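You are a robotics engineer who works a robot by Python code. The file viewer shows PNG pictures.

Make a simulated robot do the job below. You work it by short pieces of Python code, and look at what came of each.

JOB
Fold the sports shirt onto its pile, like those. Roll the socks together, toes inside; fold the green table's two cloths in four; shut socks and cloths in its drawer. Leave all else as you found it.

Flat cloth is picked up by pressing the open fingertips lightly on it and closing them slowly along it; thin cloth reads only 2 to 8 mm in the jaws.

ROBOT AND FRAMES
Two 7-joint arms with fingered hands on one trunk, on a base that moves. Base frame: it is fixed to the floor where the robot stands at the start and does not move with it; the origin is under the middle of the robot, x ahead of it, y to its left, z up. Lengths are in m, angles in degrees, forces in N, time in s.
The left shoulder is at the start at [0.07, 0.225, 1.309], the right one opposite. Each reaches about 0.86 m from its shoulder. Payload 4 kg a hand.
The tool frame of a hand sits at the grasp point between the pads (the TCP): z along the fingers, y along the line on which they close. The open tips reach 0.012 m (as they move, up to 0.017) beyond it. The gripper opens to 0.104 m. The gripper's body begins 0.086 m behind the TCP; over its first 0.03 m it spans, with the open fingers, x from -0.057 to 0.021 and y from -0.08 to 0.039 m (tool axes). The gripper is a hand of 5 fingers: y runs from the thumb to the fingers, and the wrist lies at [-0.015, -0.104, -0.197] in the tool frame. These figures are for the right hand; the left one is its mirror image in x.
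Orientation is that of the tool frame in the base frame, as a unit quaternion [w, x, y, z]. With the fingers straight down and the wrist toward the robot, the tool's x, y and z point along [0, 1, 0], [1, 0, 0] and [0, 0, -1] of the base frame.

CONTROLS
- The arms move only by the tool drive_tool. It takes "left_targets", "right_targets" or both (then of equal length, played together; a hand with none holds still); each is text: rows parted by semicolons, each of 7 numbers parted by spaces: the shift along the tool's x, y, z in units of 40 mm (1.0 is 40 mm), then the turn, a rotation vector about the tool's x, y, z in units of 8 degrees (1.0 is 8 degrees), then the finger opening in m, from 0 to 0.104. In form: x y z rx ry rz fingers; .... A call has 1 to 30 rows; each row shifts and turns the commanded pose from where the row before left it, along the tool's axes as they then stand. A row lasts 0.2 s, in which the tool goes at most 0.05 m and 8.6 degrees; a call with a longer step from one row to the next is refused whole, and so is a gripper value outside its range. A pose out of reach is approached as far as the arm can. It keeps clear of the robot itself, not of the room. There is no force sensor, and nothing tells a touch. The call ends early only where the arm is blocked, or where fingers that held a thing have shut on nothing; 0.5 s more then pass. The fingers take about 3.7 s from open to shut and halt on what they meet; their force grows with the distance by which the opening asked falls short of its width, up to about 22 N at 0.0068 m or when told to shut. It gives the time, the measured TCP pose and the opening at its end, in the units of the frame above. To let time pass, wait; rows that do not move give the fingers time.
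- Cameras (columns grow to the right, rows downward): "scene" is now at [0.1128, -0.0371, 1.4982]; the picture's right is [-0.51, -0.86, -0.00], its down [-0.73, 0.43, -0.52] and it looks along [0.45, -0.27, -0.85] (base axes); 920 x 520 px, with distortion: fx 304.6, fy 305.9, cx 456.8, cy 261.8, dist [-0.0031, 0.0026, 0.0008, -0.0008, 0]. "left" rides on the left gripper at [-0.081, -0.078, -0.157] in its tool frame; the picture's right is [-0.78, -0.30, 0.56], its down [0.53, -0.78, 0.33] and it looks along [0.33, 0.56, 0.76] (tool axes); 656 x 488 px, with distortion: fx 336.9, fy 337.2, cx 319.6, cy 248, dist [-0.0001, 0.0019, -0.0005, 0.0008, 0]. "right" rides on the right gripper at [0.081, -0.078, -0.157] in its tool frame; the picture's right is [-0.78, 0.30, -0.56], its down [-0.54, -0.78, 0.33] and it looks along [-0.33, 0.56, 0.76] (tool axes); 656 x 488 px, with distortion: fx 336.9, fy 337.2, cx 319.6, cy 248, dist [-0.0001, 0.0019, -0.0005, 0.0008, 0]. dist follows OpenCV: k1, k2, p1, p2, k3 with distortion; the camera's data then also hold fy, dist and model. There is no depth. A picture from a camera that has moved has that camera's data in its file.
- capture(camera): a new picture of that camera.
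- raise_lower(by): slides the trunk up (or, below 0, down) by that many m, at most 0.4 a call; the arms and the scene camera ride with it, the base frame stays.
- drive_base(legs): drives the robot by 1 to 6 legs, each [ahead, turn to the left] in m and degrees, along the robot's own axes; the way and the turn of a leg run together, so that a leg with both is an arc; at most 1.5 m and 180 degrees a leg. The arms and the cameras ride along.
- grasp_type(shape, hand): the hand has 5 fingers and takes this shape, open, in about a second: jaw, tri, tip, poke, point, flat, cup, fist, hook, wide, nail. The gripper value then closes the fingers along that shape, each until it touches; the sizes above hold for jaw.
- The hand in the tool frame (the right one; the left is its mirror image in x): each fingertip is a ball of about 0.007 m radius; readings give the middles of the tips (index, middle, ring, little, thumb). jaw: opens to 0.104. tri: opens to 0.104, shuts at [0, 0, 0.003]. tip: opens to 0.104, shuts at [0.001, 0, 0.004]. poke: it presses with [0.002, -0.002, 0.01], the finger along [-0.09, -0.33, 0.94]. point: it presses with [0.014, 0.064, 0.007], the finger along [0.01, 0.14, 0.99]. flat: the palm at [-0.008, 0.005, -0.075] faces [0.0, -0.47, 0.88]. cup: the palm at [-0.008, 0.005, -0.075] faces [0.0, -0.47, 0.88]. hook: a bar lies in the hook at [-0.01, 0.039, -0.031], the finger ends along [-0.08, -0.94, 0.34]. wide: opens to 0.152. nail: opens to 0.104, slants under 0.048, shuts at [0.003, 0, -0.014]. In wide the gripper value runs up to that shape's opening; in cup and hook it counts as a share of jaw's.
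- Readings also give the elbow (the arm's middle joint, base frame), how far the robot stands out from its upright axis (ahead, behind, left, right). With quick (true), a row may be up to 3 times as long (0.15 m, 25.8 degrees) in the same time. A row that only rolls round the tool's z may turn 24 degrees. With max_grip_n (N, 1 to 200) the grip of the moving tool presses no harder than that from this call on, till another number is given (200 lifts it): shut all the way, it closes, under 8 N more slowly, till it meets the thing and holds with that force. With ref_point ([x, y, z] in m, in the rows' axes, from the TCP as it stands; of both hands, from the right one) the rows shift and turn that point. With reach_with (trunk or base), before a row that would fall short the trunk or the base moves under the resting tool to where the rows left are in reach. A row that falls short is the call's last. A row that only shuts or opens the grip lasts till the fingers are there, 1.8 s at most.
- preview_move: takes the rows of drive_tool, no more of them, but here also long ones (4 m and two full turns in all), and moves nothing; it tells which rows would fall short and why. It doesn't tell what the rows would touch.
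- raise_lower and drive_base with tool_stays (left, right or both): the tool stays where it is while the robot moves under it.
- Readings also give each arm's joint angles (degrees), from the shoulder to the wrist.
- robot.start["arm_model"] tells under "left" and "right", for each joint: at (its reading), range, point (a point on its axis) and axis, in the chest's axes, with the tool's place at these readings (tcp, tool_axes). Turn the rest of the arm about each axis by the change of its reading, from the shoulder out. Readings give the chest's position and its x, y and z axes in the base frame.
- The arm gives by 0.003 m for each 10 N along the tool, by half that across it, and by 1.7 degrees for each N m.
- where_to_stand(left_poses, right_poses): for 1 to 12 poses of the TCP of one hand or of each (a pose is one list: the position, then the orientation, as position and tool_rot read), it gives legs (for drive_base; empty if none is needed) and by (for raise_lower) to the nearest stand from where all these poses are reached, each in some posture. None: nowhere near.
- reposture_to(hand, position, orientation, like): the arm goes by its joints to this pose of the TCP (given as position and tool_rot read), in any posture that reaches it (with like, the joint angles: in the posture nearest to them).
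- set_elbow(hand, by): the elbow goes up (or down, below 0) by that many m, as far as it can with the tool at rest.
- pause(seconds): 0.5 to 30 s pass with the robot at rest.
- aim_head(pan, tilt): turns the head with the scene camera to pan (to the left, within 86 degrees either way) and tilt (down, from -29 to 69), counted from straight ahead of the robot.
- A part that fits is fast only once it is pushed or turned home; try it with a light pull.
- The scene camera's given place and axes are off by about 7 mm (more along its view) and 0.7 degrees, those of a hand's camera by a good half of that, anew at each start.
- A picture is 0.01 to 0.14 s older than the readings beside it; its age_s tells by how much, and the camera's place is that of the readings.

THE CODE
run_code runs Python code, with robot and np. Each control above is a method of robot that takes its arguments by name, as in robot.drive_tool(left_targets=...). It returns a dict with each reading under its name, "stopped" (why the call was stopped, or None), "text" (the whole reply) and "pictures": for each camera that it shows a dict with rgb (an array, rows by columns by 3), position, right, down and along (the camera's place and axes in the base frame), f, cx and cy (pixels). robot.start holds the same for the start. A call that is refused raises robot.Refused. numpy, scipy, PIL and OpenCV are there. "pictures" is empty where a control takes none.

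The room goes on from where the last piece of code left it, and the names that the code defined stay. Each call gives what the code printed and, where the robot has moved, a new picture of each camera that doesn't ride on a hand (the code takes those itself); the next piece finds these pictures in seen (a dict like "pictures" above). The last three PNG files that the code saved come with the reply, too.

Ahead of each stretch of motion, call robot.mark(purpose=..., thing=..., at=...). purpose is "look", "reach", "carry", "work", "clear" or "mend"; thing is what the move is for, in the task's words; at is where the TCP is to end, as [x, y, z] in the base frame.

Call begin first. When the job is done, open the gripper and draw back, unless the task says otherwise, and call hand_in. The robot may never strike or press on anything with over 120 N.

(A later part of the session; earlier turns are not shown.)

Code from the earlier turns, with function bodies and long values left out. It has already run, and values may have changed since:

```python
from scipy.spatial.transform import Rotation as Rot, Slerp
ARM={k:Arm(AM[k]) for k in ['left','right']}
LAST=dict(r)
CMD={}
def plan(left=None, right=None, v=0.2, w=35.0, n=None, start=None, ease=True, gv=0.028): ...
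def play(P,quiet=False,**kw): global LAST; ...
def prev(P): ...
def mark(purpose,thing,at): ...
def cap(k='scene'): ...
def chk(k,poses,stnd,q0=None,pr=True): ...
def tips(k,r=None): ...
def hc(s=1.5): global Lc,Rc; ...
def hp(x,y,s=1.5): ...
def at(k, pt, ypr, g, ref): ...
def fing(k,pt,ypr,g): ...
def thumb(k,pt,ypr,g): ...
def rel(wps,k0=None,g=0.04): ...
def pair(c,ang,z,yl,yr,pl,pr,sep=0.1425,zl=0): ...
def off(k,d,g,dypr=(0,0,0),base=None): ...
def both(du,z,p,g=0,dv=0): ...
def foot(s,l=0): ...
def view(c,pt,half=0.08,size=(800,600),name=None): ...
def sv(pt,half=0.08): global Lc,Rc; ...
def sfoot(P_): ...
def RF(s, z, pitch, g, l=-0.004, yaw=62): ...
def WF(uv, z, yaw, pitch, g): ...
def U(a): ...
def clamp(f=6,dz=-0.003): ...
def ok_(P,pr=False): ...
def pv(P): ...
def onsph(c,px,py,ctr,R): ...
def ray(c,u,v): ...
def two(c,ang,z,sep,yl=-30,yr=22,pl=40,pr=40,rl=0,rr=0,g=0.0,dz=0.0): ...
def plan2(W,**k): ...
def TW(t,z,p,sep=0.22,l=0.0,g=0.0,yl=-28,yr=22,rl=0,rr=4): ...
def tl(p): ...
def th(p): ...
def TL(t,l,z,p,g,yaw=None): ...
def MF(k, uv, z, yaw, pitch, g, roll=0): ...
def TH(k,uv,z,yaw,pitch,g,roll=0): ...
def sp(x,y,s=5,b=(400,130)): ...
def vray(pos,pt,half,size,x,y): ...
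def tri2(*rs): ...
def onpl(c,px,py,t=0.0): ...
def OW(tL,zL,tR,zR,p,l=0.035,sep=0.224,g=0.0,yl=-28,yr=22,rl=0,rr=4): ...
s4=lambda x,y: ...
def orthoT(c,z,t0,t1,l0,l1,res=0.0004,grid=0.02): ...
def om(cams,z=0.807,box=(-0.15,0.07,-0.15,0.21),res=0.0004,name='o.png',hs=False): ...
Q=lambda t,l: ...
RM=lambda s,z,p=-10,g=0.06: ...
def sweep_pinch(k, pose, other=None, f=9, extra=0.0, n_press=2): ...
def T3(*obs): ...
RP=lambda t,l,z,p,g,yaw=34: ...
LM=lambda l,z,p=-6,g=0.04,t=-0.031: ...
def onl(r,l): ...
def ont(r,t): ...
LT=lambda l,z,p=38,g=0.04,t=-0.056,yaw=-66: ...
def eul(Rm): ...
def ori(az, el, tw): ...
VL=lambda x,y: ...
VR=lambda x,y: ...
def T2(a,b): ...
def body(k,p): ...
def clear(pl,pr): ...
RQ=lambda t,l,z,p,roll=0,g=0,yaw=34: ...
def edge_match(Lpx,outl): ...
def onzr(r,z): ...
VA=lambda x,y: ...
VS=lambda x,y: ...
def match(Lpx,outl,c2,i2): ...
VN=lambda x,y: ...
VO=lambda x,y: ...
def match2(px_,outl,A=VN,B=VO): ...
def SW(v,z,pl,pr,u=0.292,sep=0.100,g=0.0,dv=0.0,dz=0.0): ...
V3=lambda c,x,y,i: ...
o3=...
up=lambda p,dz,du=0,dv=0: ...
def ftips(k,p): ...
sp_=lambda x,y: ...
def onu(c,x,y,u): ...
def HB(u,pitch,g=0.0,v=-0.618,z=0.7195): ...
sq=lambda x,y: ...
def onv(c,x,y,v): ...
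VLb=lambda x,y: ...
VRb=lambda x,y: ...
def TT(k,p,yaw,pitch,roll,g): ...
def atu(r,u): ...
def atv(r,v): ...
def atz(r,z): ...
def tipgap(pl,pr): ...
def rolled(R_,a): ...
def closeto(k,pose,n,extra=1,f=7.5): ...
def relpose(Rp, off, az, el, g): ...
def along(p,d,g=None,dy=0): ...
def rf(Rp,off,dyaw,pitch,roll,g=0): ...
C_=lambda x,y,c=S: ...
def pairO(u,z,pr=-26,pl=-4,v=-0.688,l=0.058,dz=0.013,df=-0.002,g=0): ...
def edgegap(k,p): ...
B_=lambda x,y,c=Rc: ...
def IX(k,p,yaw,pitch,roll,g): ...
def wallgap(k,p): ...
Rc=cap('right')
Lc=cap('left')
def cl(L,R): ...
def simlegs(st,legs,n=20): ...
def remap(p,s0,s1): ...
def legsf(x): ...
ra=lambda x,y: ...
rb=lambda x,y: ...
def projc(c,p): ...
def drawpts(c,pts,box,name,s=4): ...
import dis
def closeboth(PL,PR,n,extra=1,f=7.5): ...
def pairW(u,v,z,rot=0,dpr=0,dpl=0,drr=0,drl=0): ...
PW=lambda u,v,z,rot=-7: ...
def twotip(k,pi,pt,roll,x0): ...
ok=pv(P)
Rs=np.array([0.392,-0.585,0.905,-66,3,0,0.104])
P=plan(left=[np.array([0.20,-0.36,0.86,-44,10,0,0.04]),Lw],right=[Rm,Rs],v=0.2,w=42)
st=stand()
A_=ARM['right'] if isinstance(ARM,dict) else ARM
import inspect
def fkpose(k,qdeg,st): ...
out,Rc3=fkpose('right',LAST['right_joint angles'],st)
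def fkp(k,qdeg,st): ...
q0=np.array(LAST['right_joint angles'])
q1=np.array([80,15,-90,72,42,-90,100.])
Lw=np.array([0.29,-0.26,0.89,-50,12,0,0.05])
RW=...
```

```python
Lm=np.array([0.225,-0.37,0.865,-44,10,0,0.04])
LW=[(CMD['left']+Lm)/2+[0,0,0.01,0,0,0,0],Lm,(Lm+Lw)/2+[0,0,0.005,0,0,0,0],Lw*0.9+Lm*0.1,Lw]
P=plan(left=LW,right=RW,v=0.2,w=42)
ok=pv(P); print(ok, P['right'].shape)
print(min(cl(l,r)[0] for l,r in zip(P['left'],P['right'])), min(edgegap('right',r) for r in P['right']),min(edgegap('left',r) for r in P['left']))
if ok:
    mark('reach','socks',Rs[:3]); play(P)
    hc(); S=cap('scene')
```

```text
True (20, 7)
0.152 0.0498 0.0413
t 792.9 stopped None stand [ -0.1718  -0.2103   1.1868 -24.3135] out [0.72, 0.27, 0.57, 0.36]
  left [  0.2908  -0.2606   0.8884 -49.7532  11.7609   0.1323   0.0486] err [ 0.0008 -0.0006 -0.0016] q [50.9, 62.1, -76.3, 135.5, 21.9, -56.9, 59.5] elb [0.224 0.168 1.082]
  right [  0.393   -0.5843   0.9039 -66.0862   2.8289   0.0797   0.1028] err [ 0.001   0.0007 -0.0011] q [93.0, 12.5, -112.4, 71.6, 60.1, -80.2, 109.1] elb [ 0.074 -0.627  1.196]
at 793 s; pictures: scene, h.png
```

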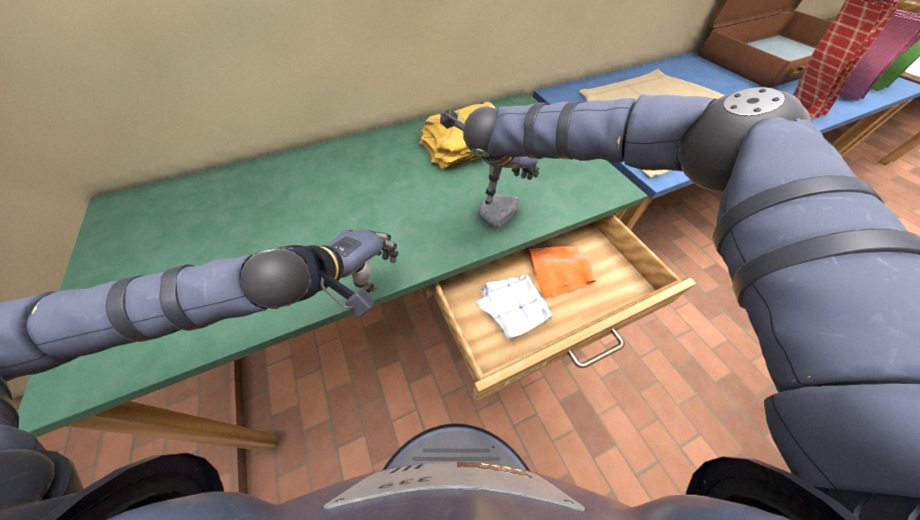

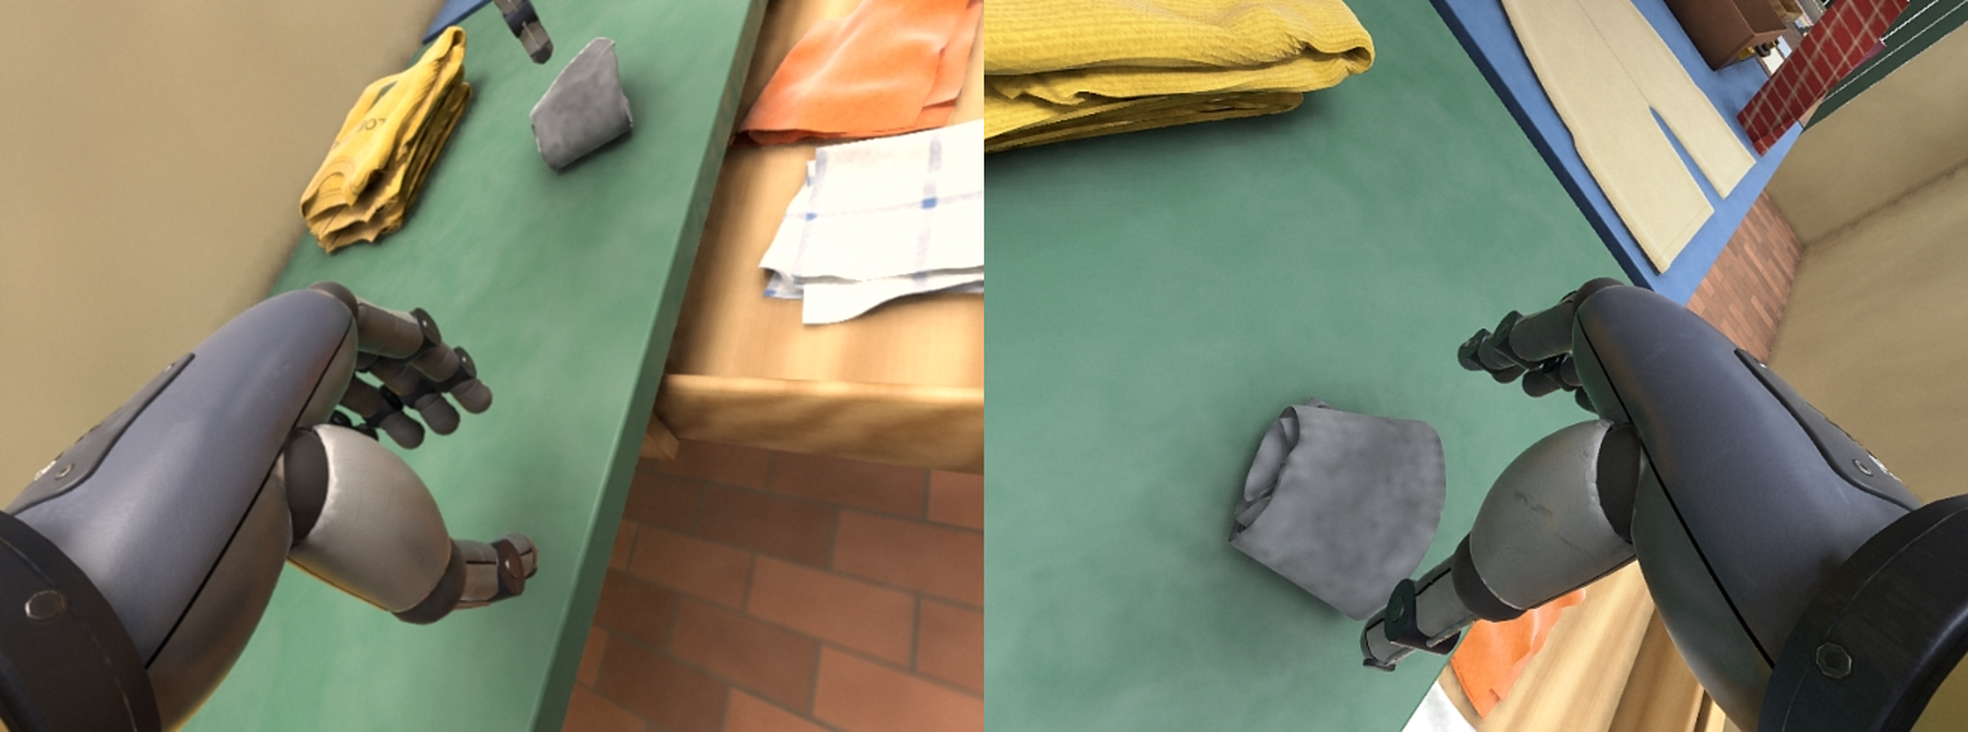

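```python
o3(0.825,(0.31,0.51,-0.69,-0.49),cams=(Lc,S,Rc))
view(Rc,(0.40,-0.59,0.82),0.075,(800,700),name='a.png')
view(Lc,(0.40,-0.59,0.82),0.075,(800,700),name='b.png')
print(Lc['position'],Rc['position']); print(tips('right'))
```

```text
[ 0.159  -0.2307  1.0255] [ 0.4324 -0.4738  1.057 ]
[[ 0.4209 -0.6316  0.9029]
 [ 0.4067 -0.6432  0.9032]
 [ 0.3929 -0.6498  0.9067]
 [ 0.3757 -0.6518  0.9242]
 [ 0.369  -0.5308  0.899 ]]
at 793 s; pictures: o.png, a.png, b.png
```

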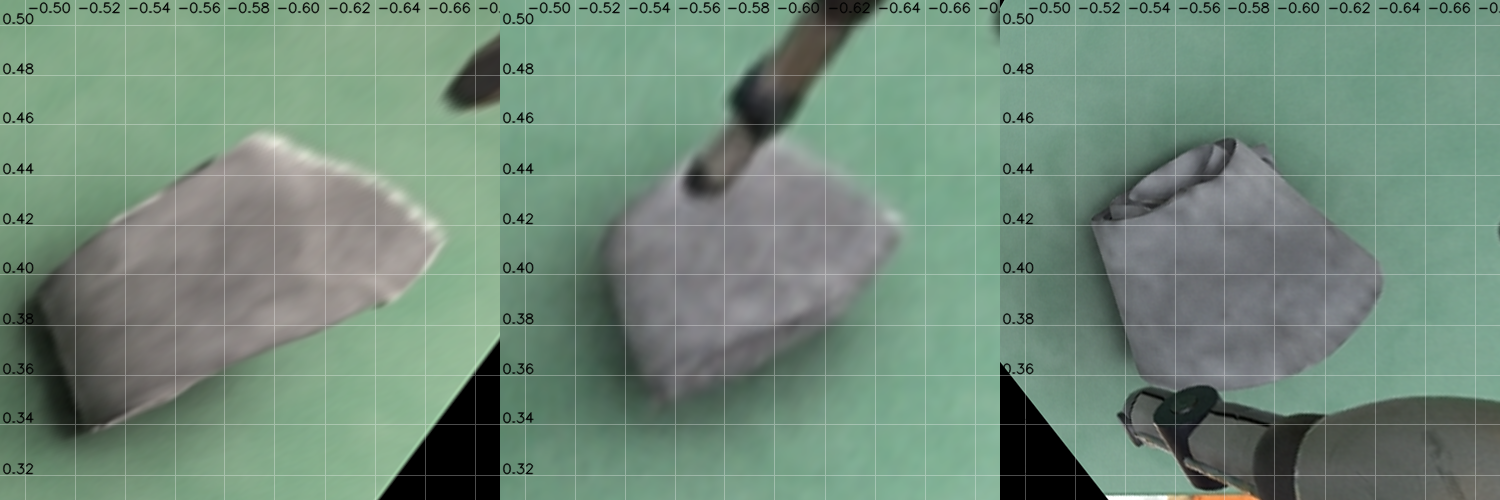

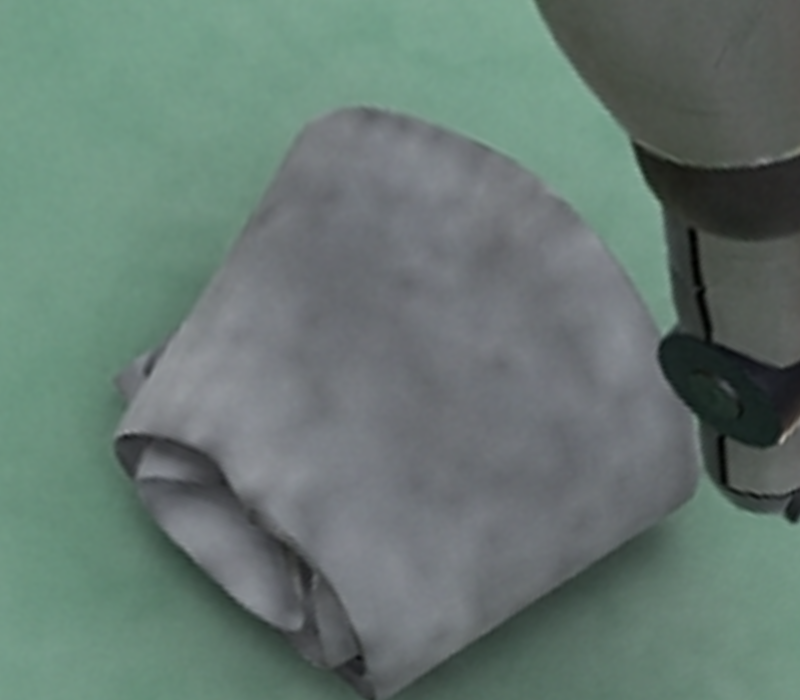

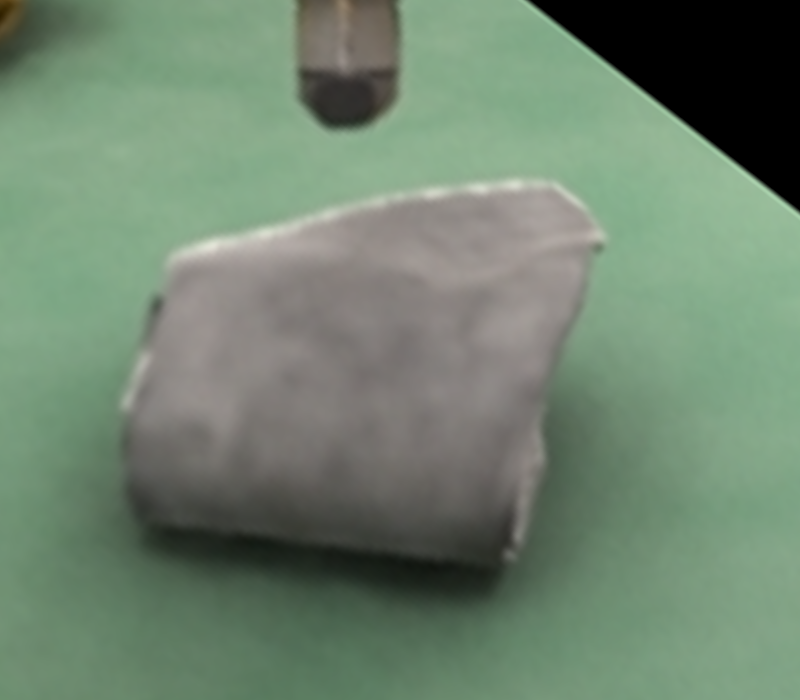

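```python
yw=-64; ydir=np.array([np.cos(np.radians(yw)),np.sin(np.radians(yw))])
def SG(s,z,g,pitch=0): 
    p=np.array([0.402,-0.585])+ydir*s; return np.array([p[0],p[1],z,yw,pitch,0,g])
mark('reach','socks',SG(0.007,0.813,0)[:3])
P=plan(right=[SG(-0.002,0.86,0.104,1),SG(-0.001,0.826,0.104),SG(0.007,0.820,0.104),SG(0.007,0.8132,0.104)],v=0.07); ok=pv(P); print(ok)
if ok: play(P)
print(tips('right'))
hc(); S=cap('scene'); view(Rc,(0.40,-0.59,0.82),0.085,(800,700),name='a.png'); view(Lc,(0.40,-0.59,0.82),0.075,(800,700),name='b.png')
```

```text
True
t 795.0 stopped None stand [ -0.1717  -0.2102   1.1876 -24.3135] out [0.74, 0.27, 0.57, 0.34]
  left [  0.2908  -0.2605   0.8882 -49.7532  11.7609   0.1323   0.0486] err [ 0.0008 -0.0005 -0.0018] q [50.8, 62.1, -76.4, 135.4, 21.7, -56.8, 59.6] elb [0.224 0.168 1.083]
  right [  0.4055  -0.5903   0.8121 -64.1259  -0.0812  -0.2144   0.1028] err [ 0.0004  0.001  -0.0011] q [82.9, 8.4, -114.2, 58.1, 57.9, -69.9, 105.2] elb [ 0.083 -0.606  1.139]
[[ 0.4349 -0.6365  0.8083]
 [ 0.4211 -0.6486  0.8085]
 [ 0.4076 -0.6558  0.812 ]
 [ 0.391  -0.6592  0.8298]
 [ 0.3795 -0.5374  0.8102]]
at 795 s; pictures: scene, h.png, a.png, b.png
```

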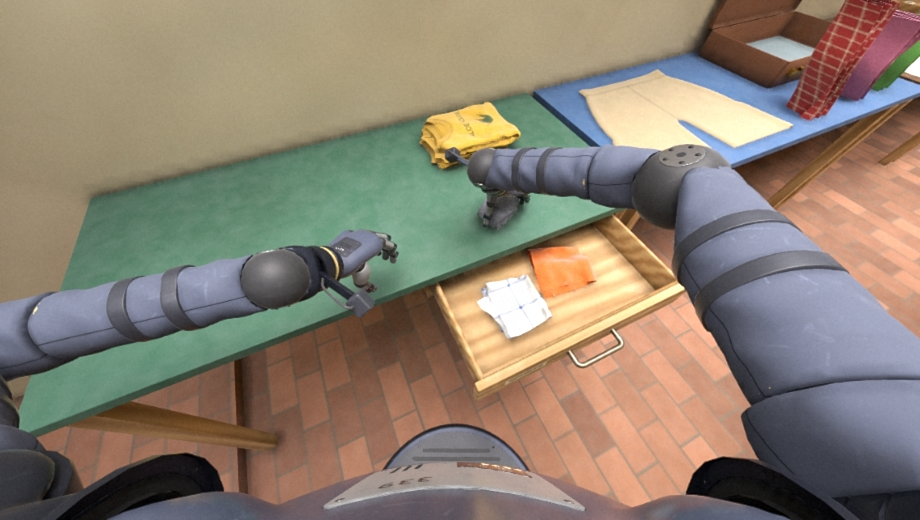

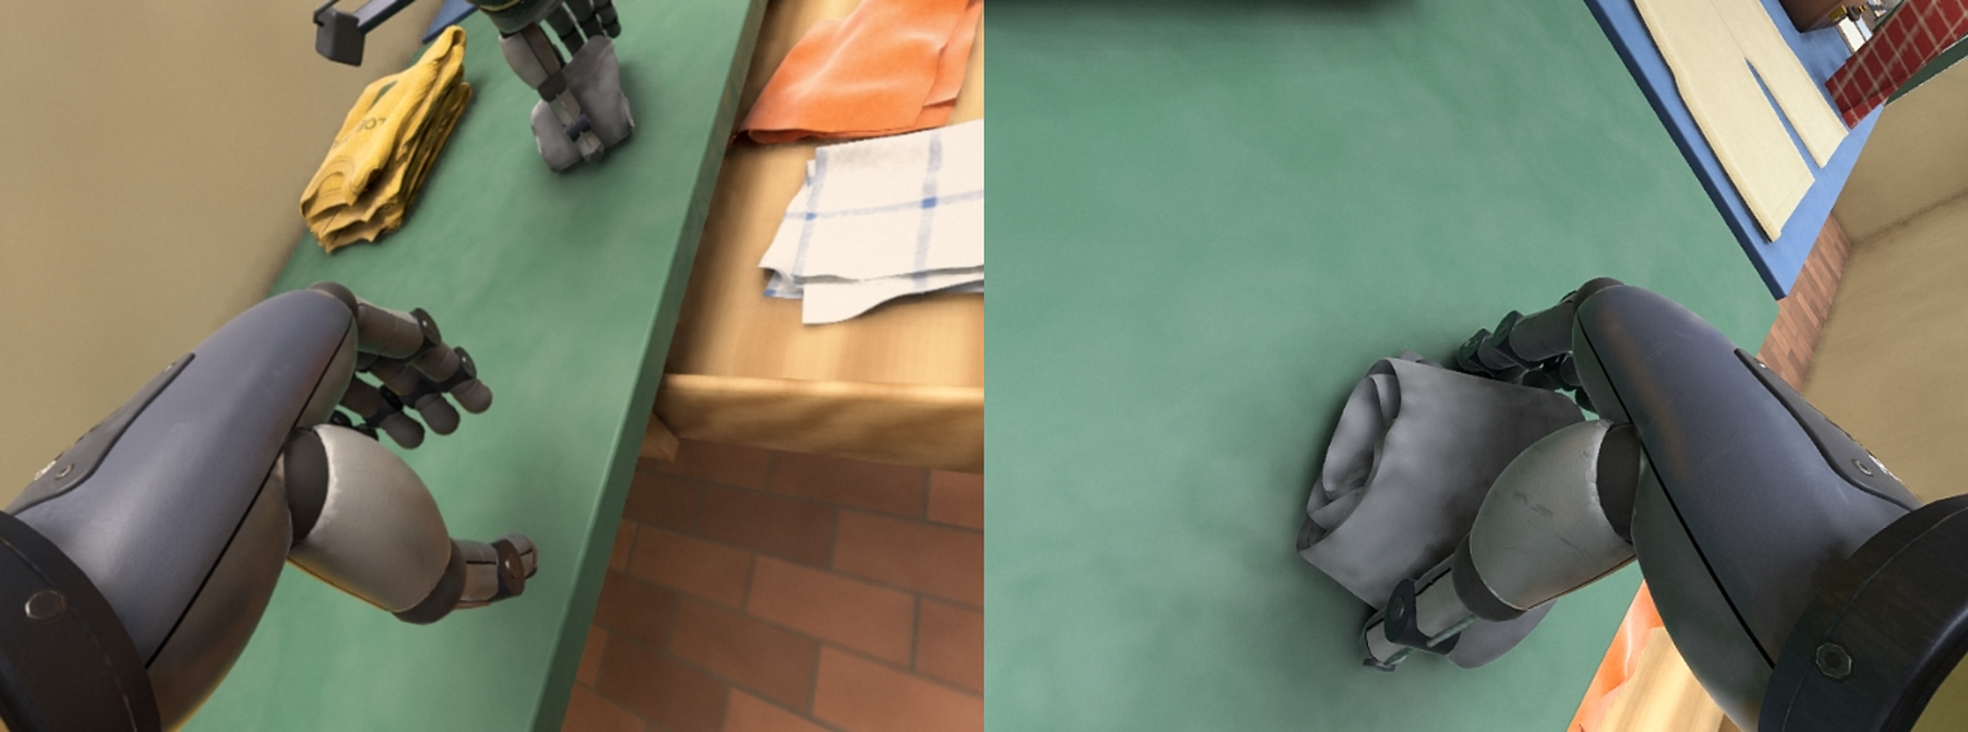

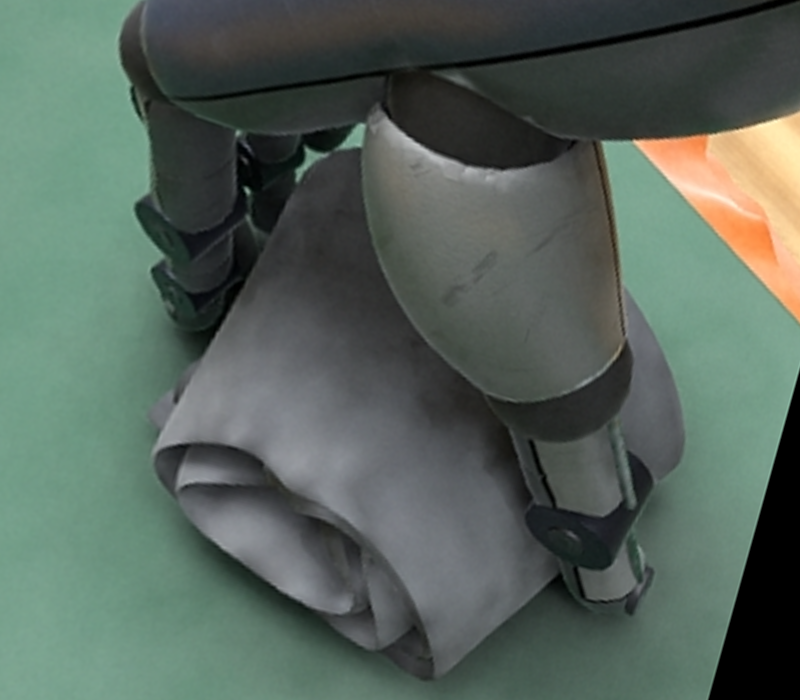

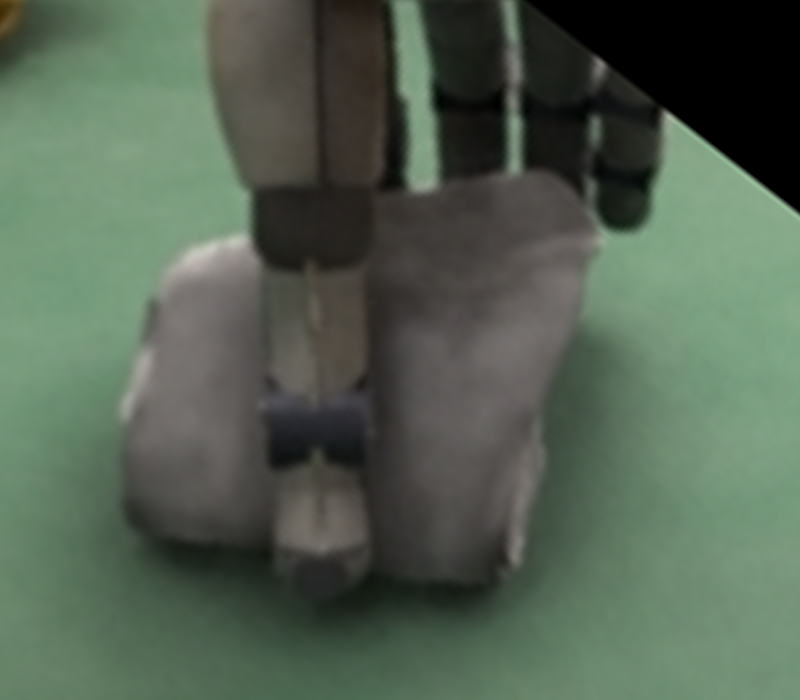

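```python
mark('work','socks',SG(0.007,0.814,0)[:3])
play(plan(right=[SG(0.006,0.8140,0.045)],v=0.05,gv=0.024),max_grip_n=4)
print(tips('right')); print(LAST['right_fingertips'])
hc(); view(Rc,(0.40,-0.59,0.825),0.075,(800,700),name='a.png'); view(Lc,(0.40,-0.59,0.82),0.075,(800,700),name='b.png')
```

```text
t 799.9 stopped None stand [ -0.1719  -0.2102   1.1876 -24.3135] out [0.74, 0.27, 0.57, 0.34]
  left [  0.2907  -0.2606   0.8884 -49.7532  11.7609   0.1323   0.0486] err [ 0.0007 -0.0006 -0.0016] q [50.8, 62.1, -76.4, 135.4, 21.7, -56.8, 59.5] elb [0.224 0.168 1.083]
  right [  0.4049  -0.5898   0.813  -64.2331  -0.081   -0.2145   0.0609] err [ 0.0003  0.0006 -0.001 ] q [83.0, 8.5, -114.2, 58.5, 57.9, -70.1, 105.3] elb [ 0.083 -0.606  1.14 ]
[[ 0.4279 -0.6262  0.8091]
 [ 0.4114 -0.6281  0.809 ]
 [ 0.3965 -0.6344  0.8126]
 [ 0.3842 -0.6418  0.8252]
 [ 0.3907 -0.5596  0.8104]]
[[0.0049, 0.0428, 0.0038], [-0.0108, 0.0373, 0.004], [-0.0269, 0.0365, 0.0004], [-0.0413, 0.0378, -0.0121], [0.0004, -0.0334, 0.0026]]
at 800 s; pictures: scene, h.png, a.png, b.png
```

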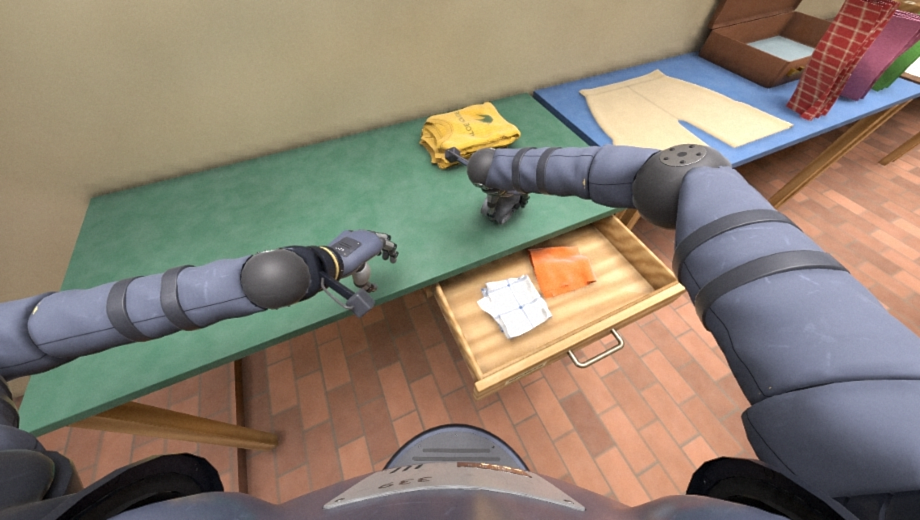

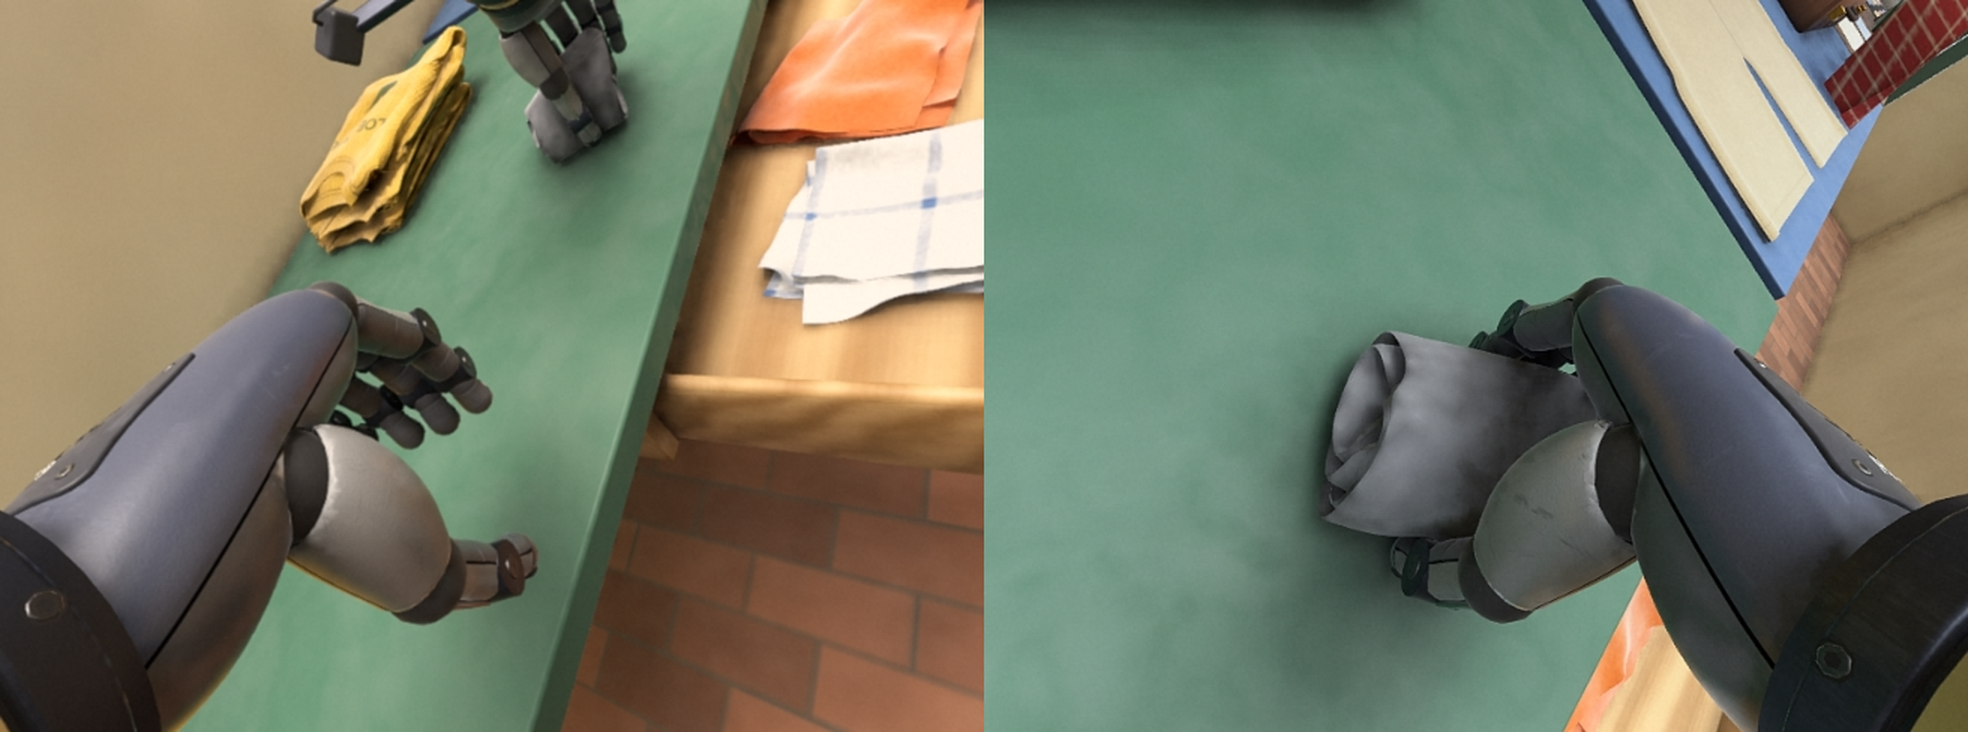

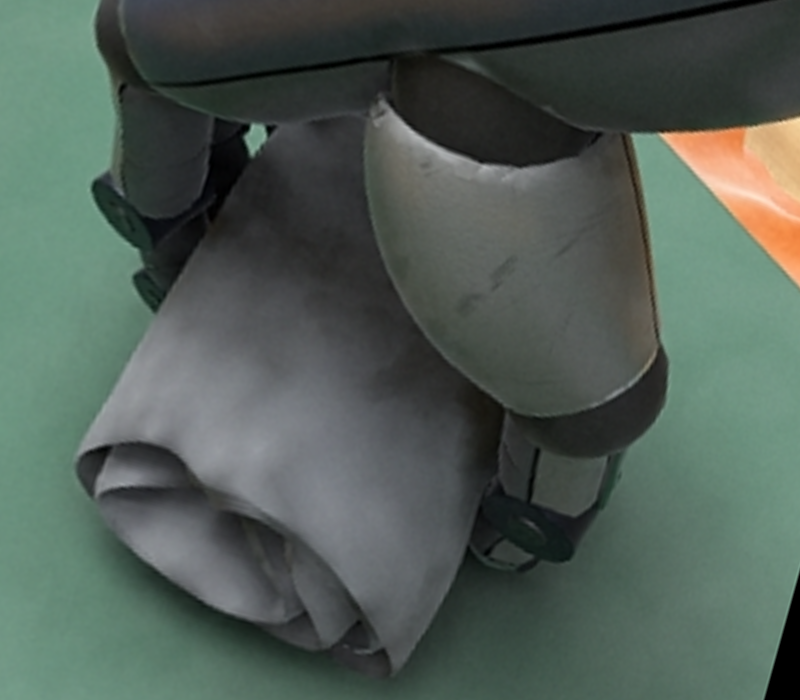

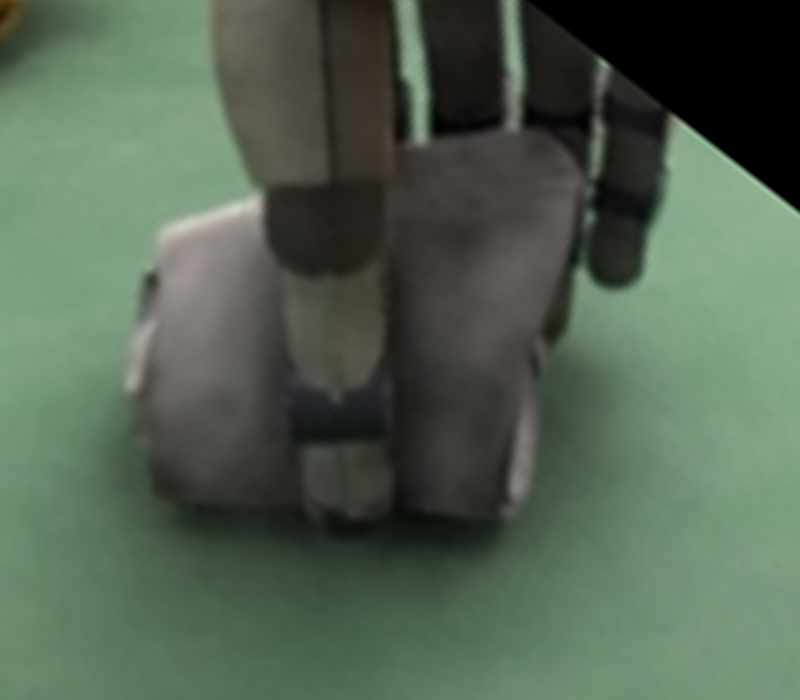

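```python
p=SG(0.006,0.8162,0.042)
play({'right':np.array([p]*5)},max_grip_n=6)
print(tips('right')); print(LAST['right_fingertips'])
hc(); view(Rc,(0.40,-0.59,0.825),0.075,(800,700),name='a.png'); view(Lc,(0.40,-0.59,0.82),0.075,(800,700),name='b.png')
```

```text
t 802.6 stopped None stand [ -0.1718  -0.2103   1.1876 -24.3135] out [0.73, 0.27, 0.57, 0.34]
  left [  0.2907  -0.2606   0.8884 -49.7532  11.7609   0.1323   0.0486] err [ 0.0007 -0.0006 -0.0016] q [50.8, 62.1, -76.4, 135.4, 21.8, -56.8, 59.5] elb [0.224 0.168 1.083]
  right [  0.4051  -0.5901   0.8157 -64.233   -0.1478  -0.0668   0.0421] err [ 0.0005  0.0003 -0.0005] q [83.3, 8.6, -114.0, 58.7, 57.9, -70.4, 105.2] elb [ 0.083 -0.607  1.141]
[[ 0.4229 -0.6129  0.8124]
 [ 0.4075 -0.6197  0.8119]
 [ 0.3934 -0.6277  0.8153]
 [ 0.3811 -0.6353  0.8278]
 [ 0.3921 -0.5626  0.8131]]
[[0.0061, 0.0283, 0.0032], [-0.0107, 0.0277, 0.0037], [-0.0269, 0.0288, 0.0004], [-0.0413, 0.0302, -0.0121], [0.0002, -0.0304, 0.0027]]
at 803 s; pictures: scene, h.png, a.png, b.png
```

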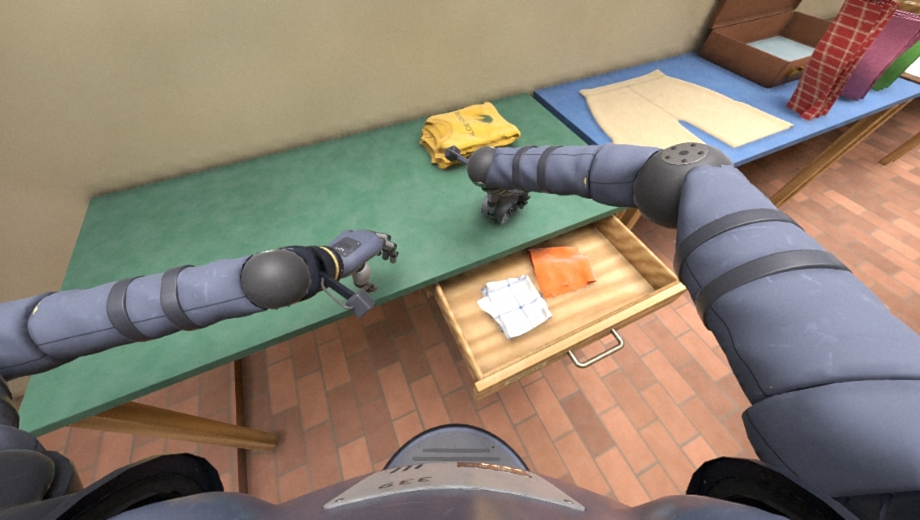

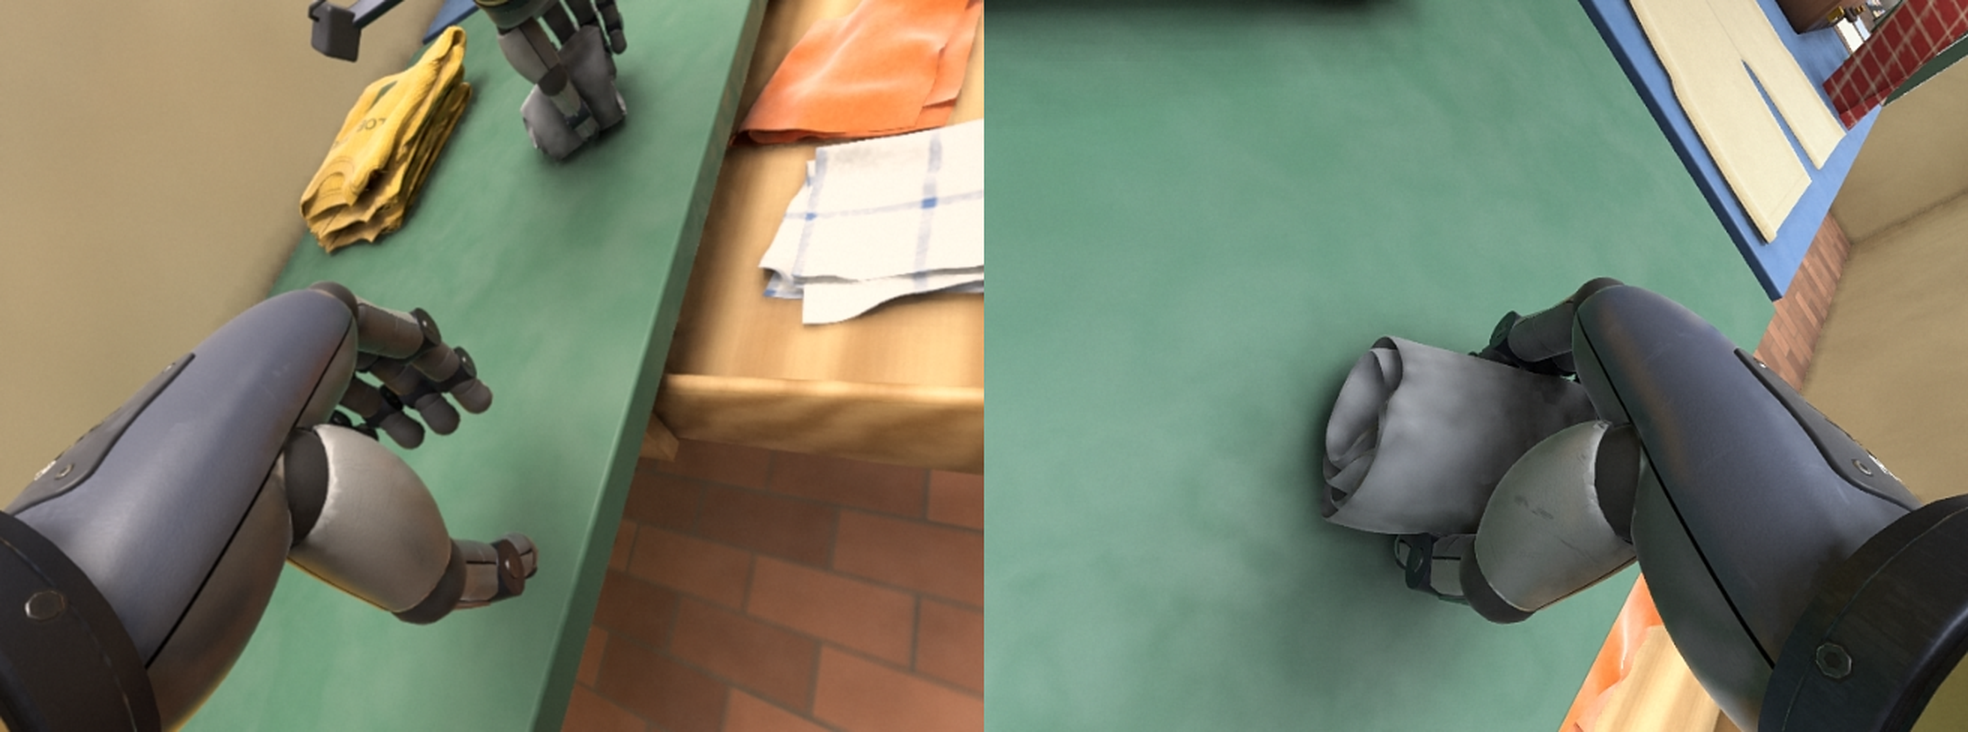

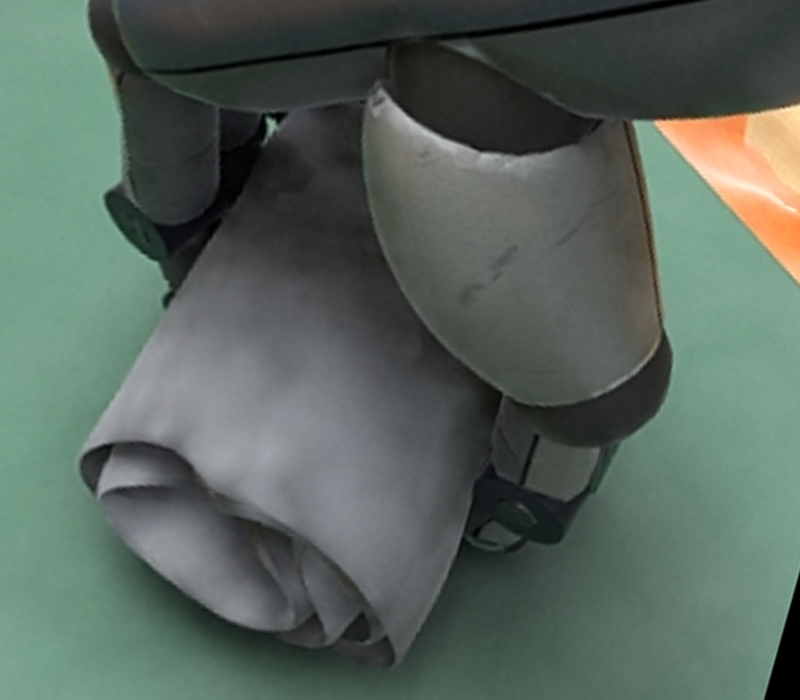

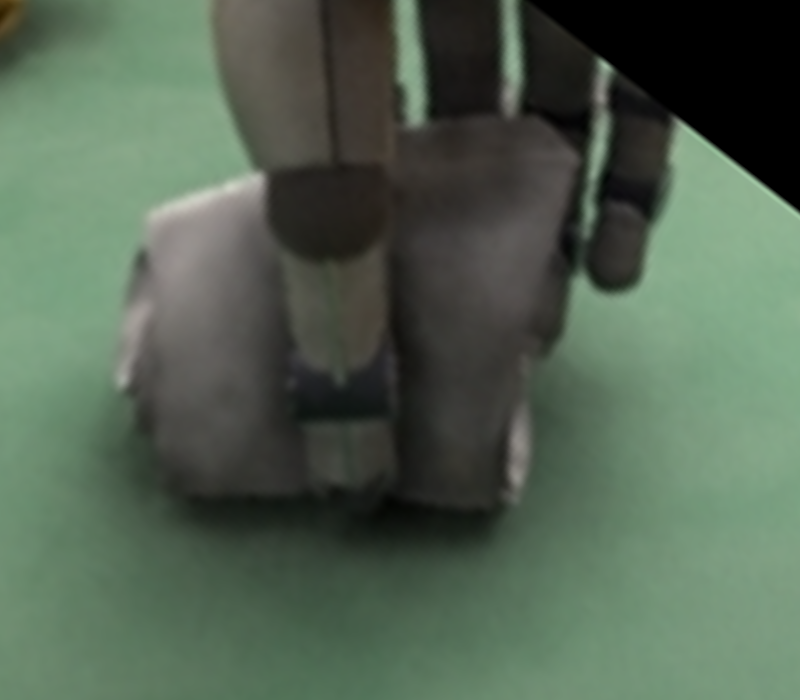

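```python
mark('carry','socks',(0.39,-0.60,0.87))
play(plan(right=[SG(0.006,0.8165,0.033),SG(0.006,0.835,0.033),up(SG(0.006,0.87,0.033),0,-0.012,-0.005)],v=0.06,gv=0.02))
print(LAST['right_fingertips'])
hc(); S=cap('scene'); view(Rc,(0.39,-0.595,0.875),0.075,(800,700),name='a.png'); view(Lc,(0.39,-0.595,0.86),0.085,(800,700),name='b.png')
```

```text
t 805.0 stopped None stand [ -0.1719  -0.2102   1.1876 -24.3135] out [0.72, 0.27, 0.57, 0.36]
  left [  0.2907  -0.2606   0.8884 -49.7532  11.7609   0.1323   0.0486] err [ 0.0007 -0.0006 -0.0016] q [50.8, 62.1, -76.4, 135.4, 21.8, -56.8, 59.5] elb [0.224 0.168 1.083]
  right [  0.3932  -0.5942   0.8694 -64.233   -0.1478  -0.0668   0.0251] err [ 0.0006  0.0012 -0.0006] q [88.8, 13.5, -111.4, 68.2, 59.0, -75.8, 105.2] elb [ 0.071 -0.631  1.173]
[[0.0063, 0.0202, 0.0041], [-0.011, 0.0207, 0.0046], [-0.0272, 0.0137, 0.0002], [-0.0415, 0.0163, -0.0119], [0.0003, -0.0218, 0.0034]]
at 805 s; pictures: scene, h.png, a.png, b.png
```

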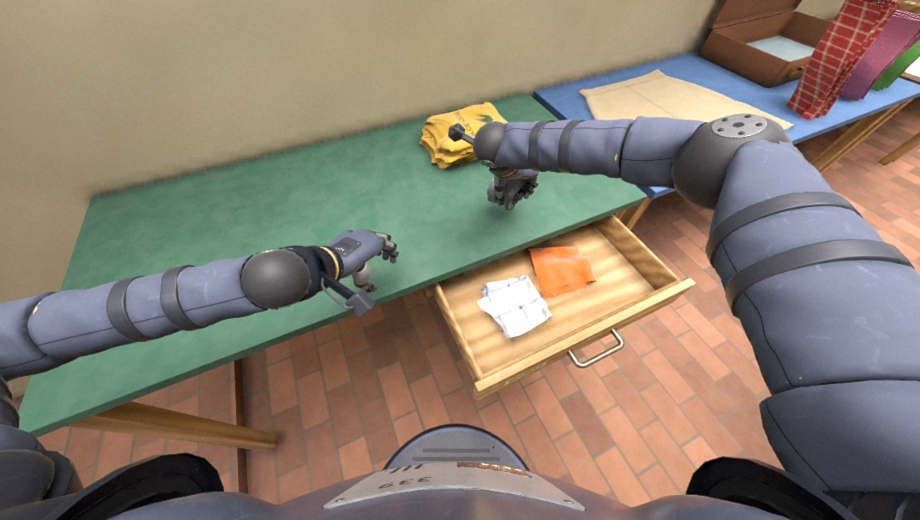

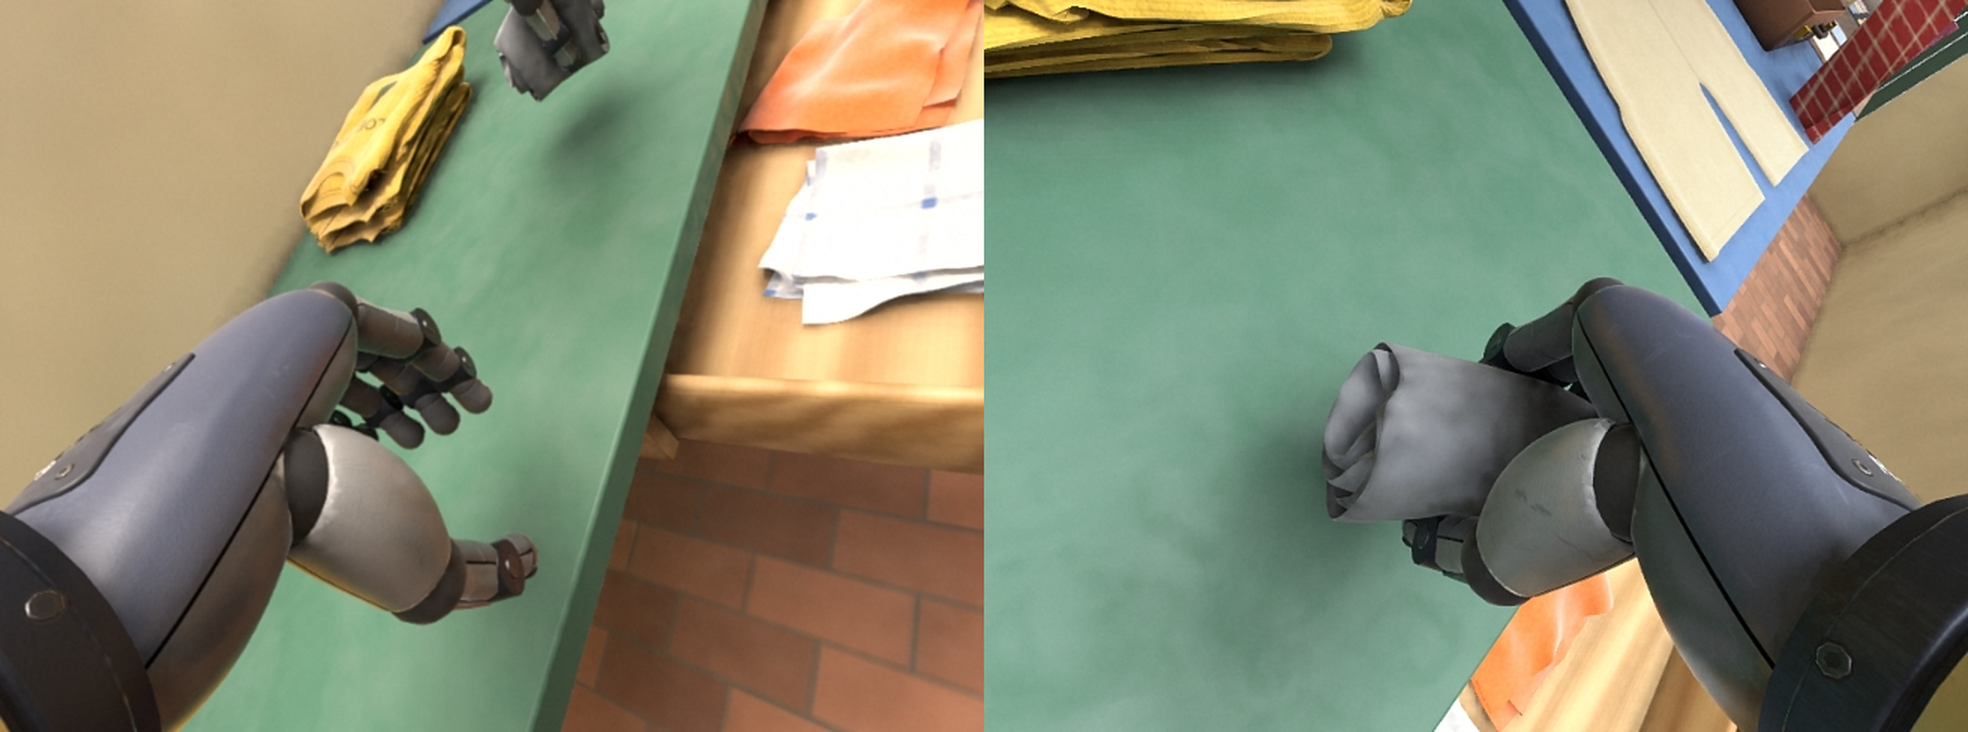

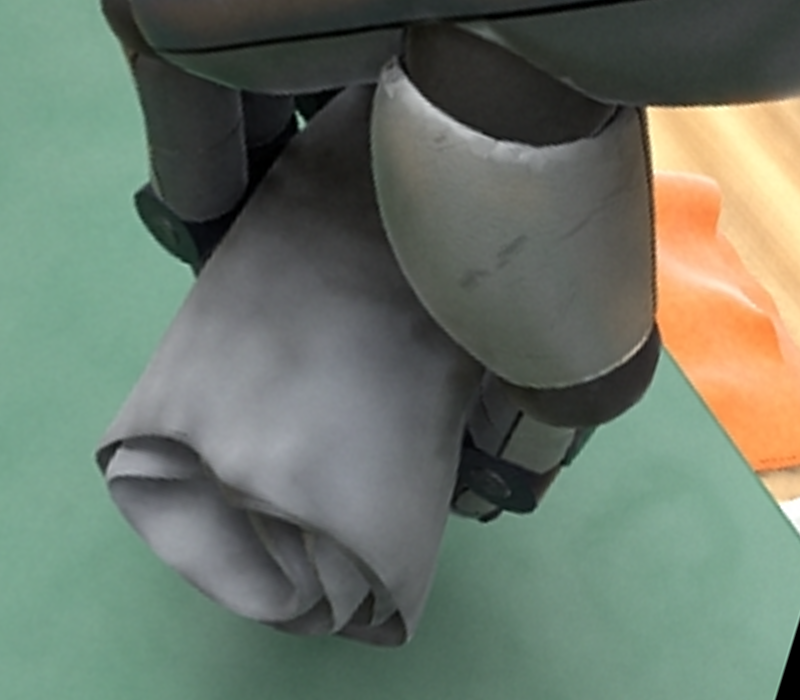

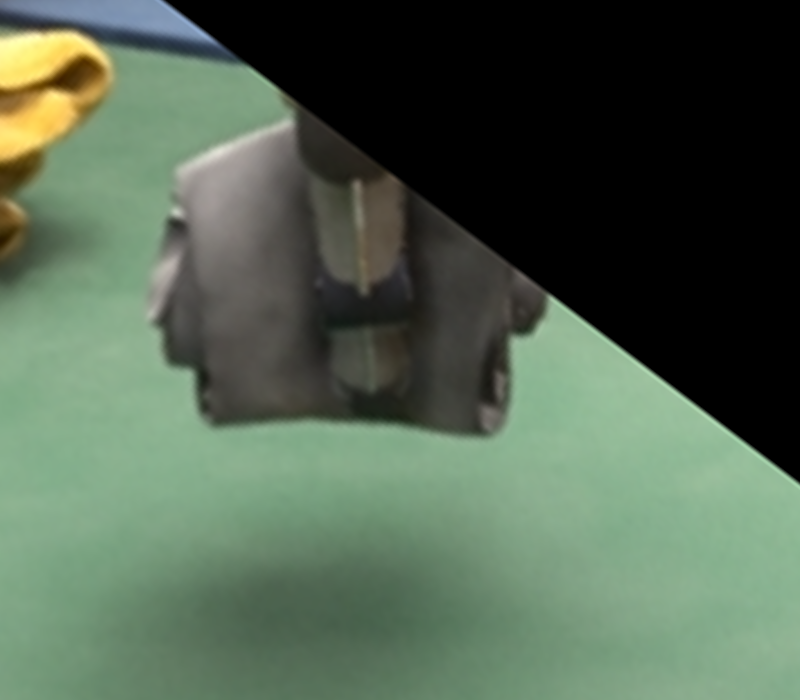

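```python
g=CMD['right'][6]
SW=[np.array(x,float) for x in ([0.33,-0.66,0.895,-45,0,0,g],[0.23,-0.78,0.865,-10,0,0,g],[0.19,-0.826,0.785,10,0,0,g])]
for p in SW+[up(SW[-1],-0.085),np.r_[up(SW[-1],-0.085)[:6],0.085]]: print(edgegap('right',p),wallgap('right',p))
Lw2=np.array([0.25,-0.30,0.89,-72,15,0,0.05])
P=plan(right=SW,v=0.16,w=38); ok=pv(P); print(ok)
mark('carry','socks',(0.19,-0.826,0.70))
if ok: play(P)
print(LAST['right_fingertips'])
hc(); S=cap('scene'); o3(0.688,(0.05,0.33,-0.93,-0.68),cams=(S,Rc))
```

```text
0.082 (0.239, 'lit')
0.0635 (0.139, 'lit')
0.0532 (0.051, 'lit')
0.047 (0.022, 'litpip')
0.0314 (0.025, 'litpip')
True
t 808.3 stopped None stand [ -0.1721  -0.2105   1.1883 -24.32  ] out [0.64, 0.27, 0.57, 0.57]
  left [  0.2907  -0.2608   0.8888 -49.7532  11.7609   0.1323   0.0487] err [ 0.0007 -0.0008 -0.0012] q [50.7, 62.0, -76.4, 135.3, 21.7, -56.8, 59.6] elb [0.224 0.168 1.083]
  right [ 0.1899 -0.8251  0.784   9.9762  0.097   0.0611  0.0217] err [-0.0001  0.0009 -0.001 ] q [72.8, 61.7, -103.1, 70.4, 122.5, -29.9, -47.8] elb [-0.167 -0.768  1.133]
[[0.0063, 0.0178, 0.0042], [-0.0114, 0.0178, 0.0044], [-0.0269, 0.011, 0.0003], [-0.043, 0.014, -0.012], [0.0007, -0.0197, 0.003]]
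at 809 s; pictures: scene, h.png, o.png
```

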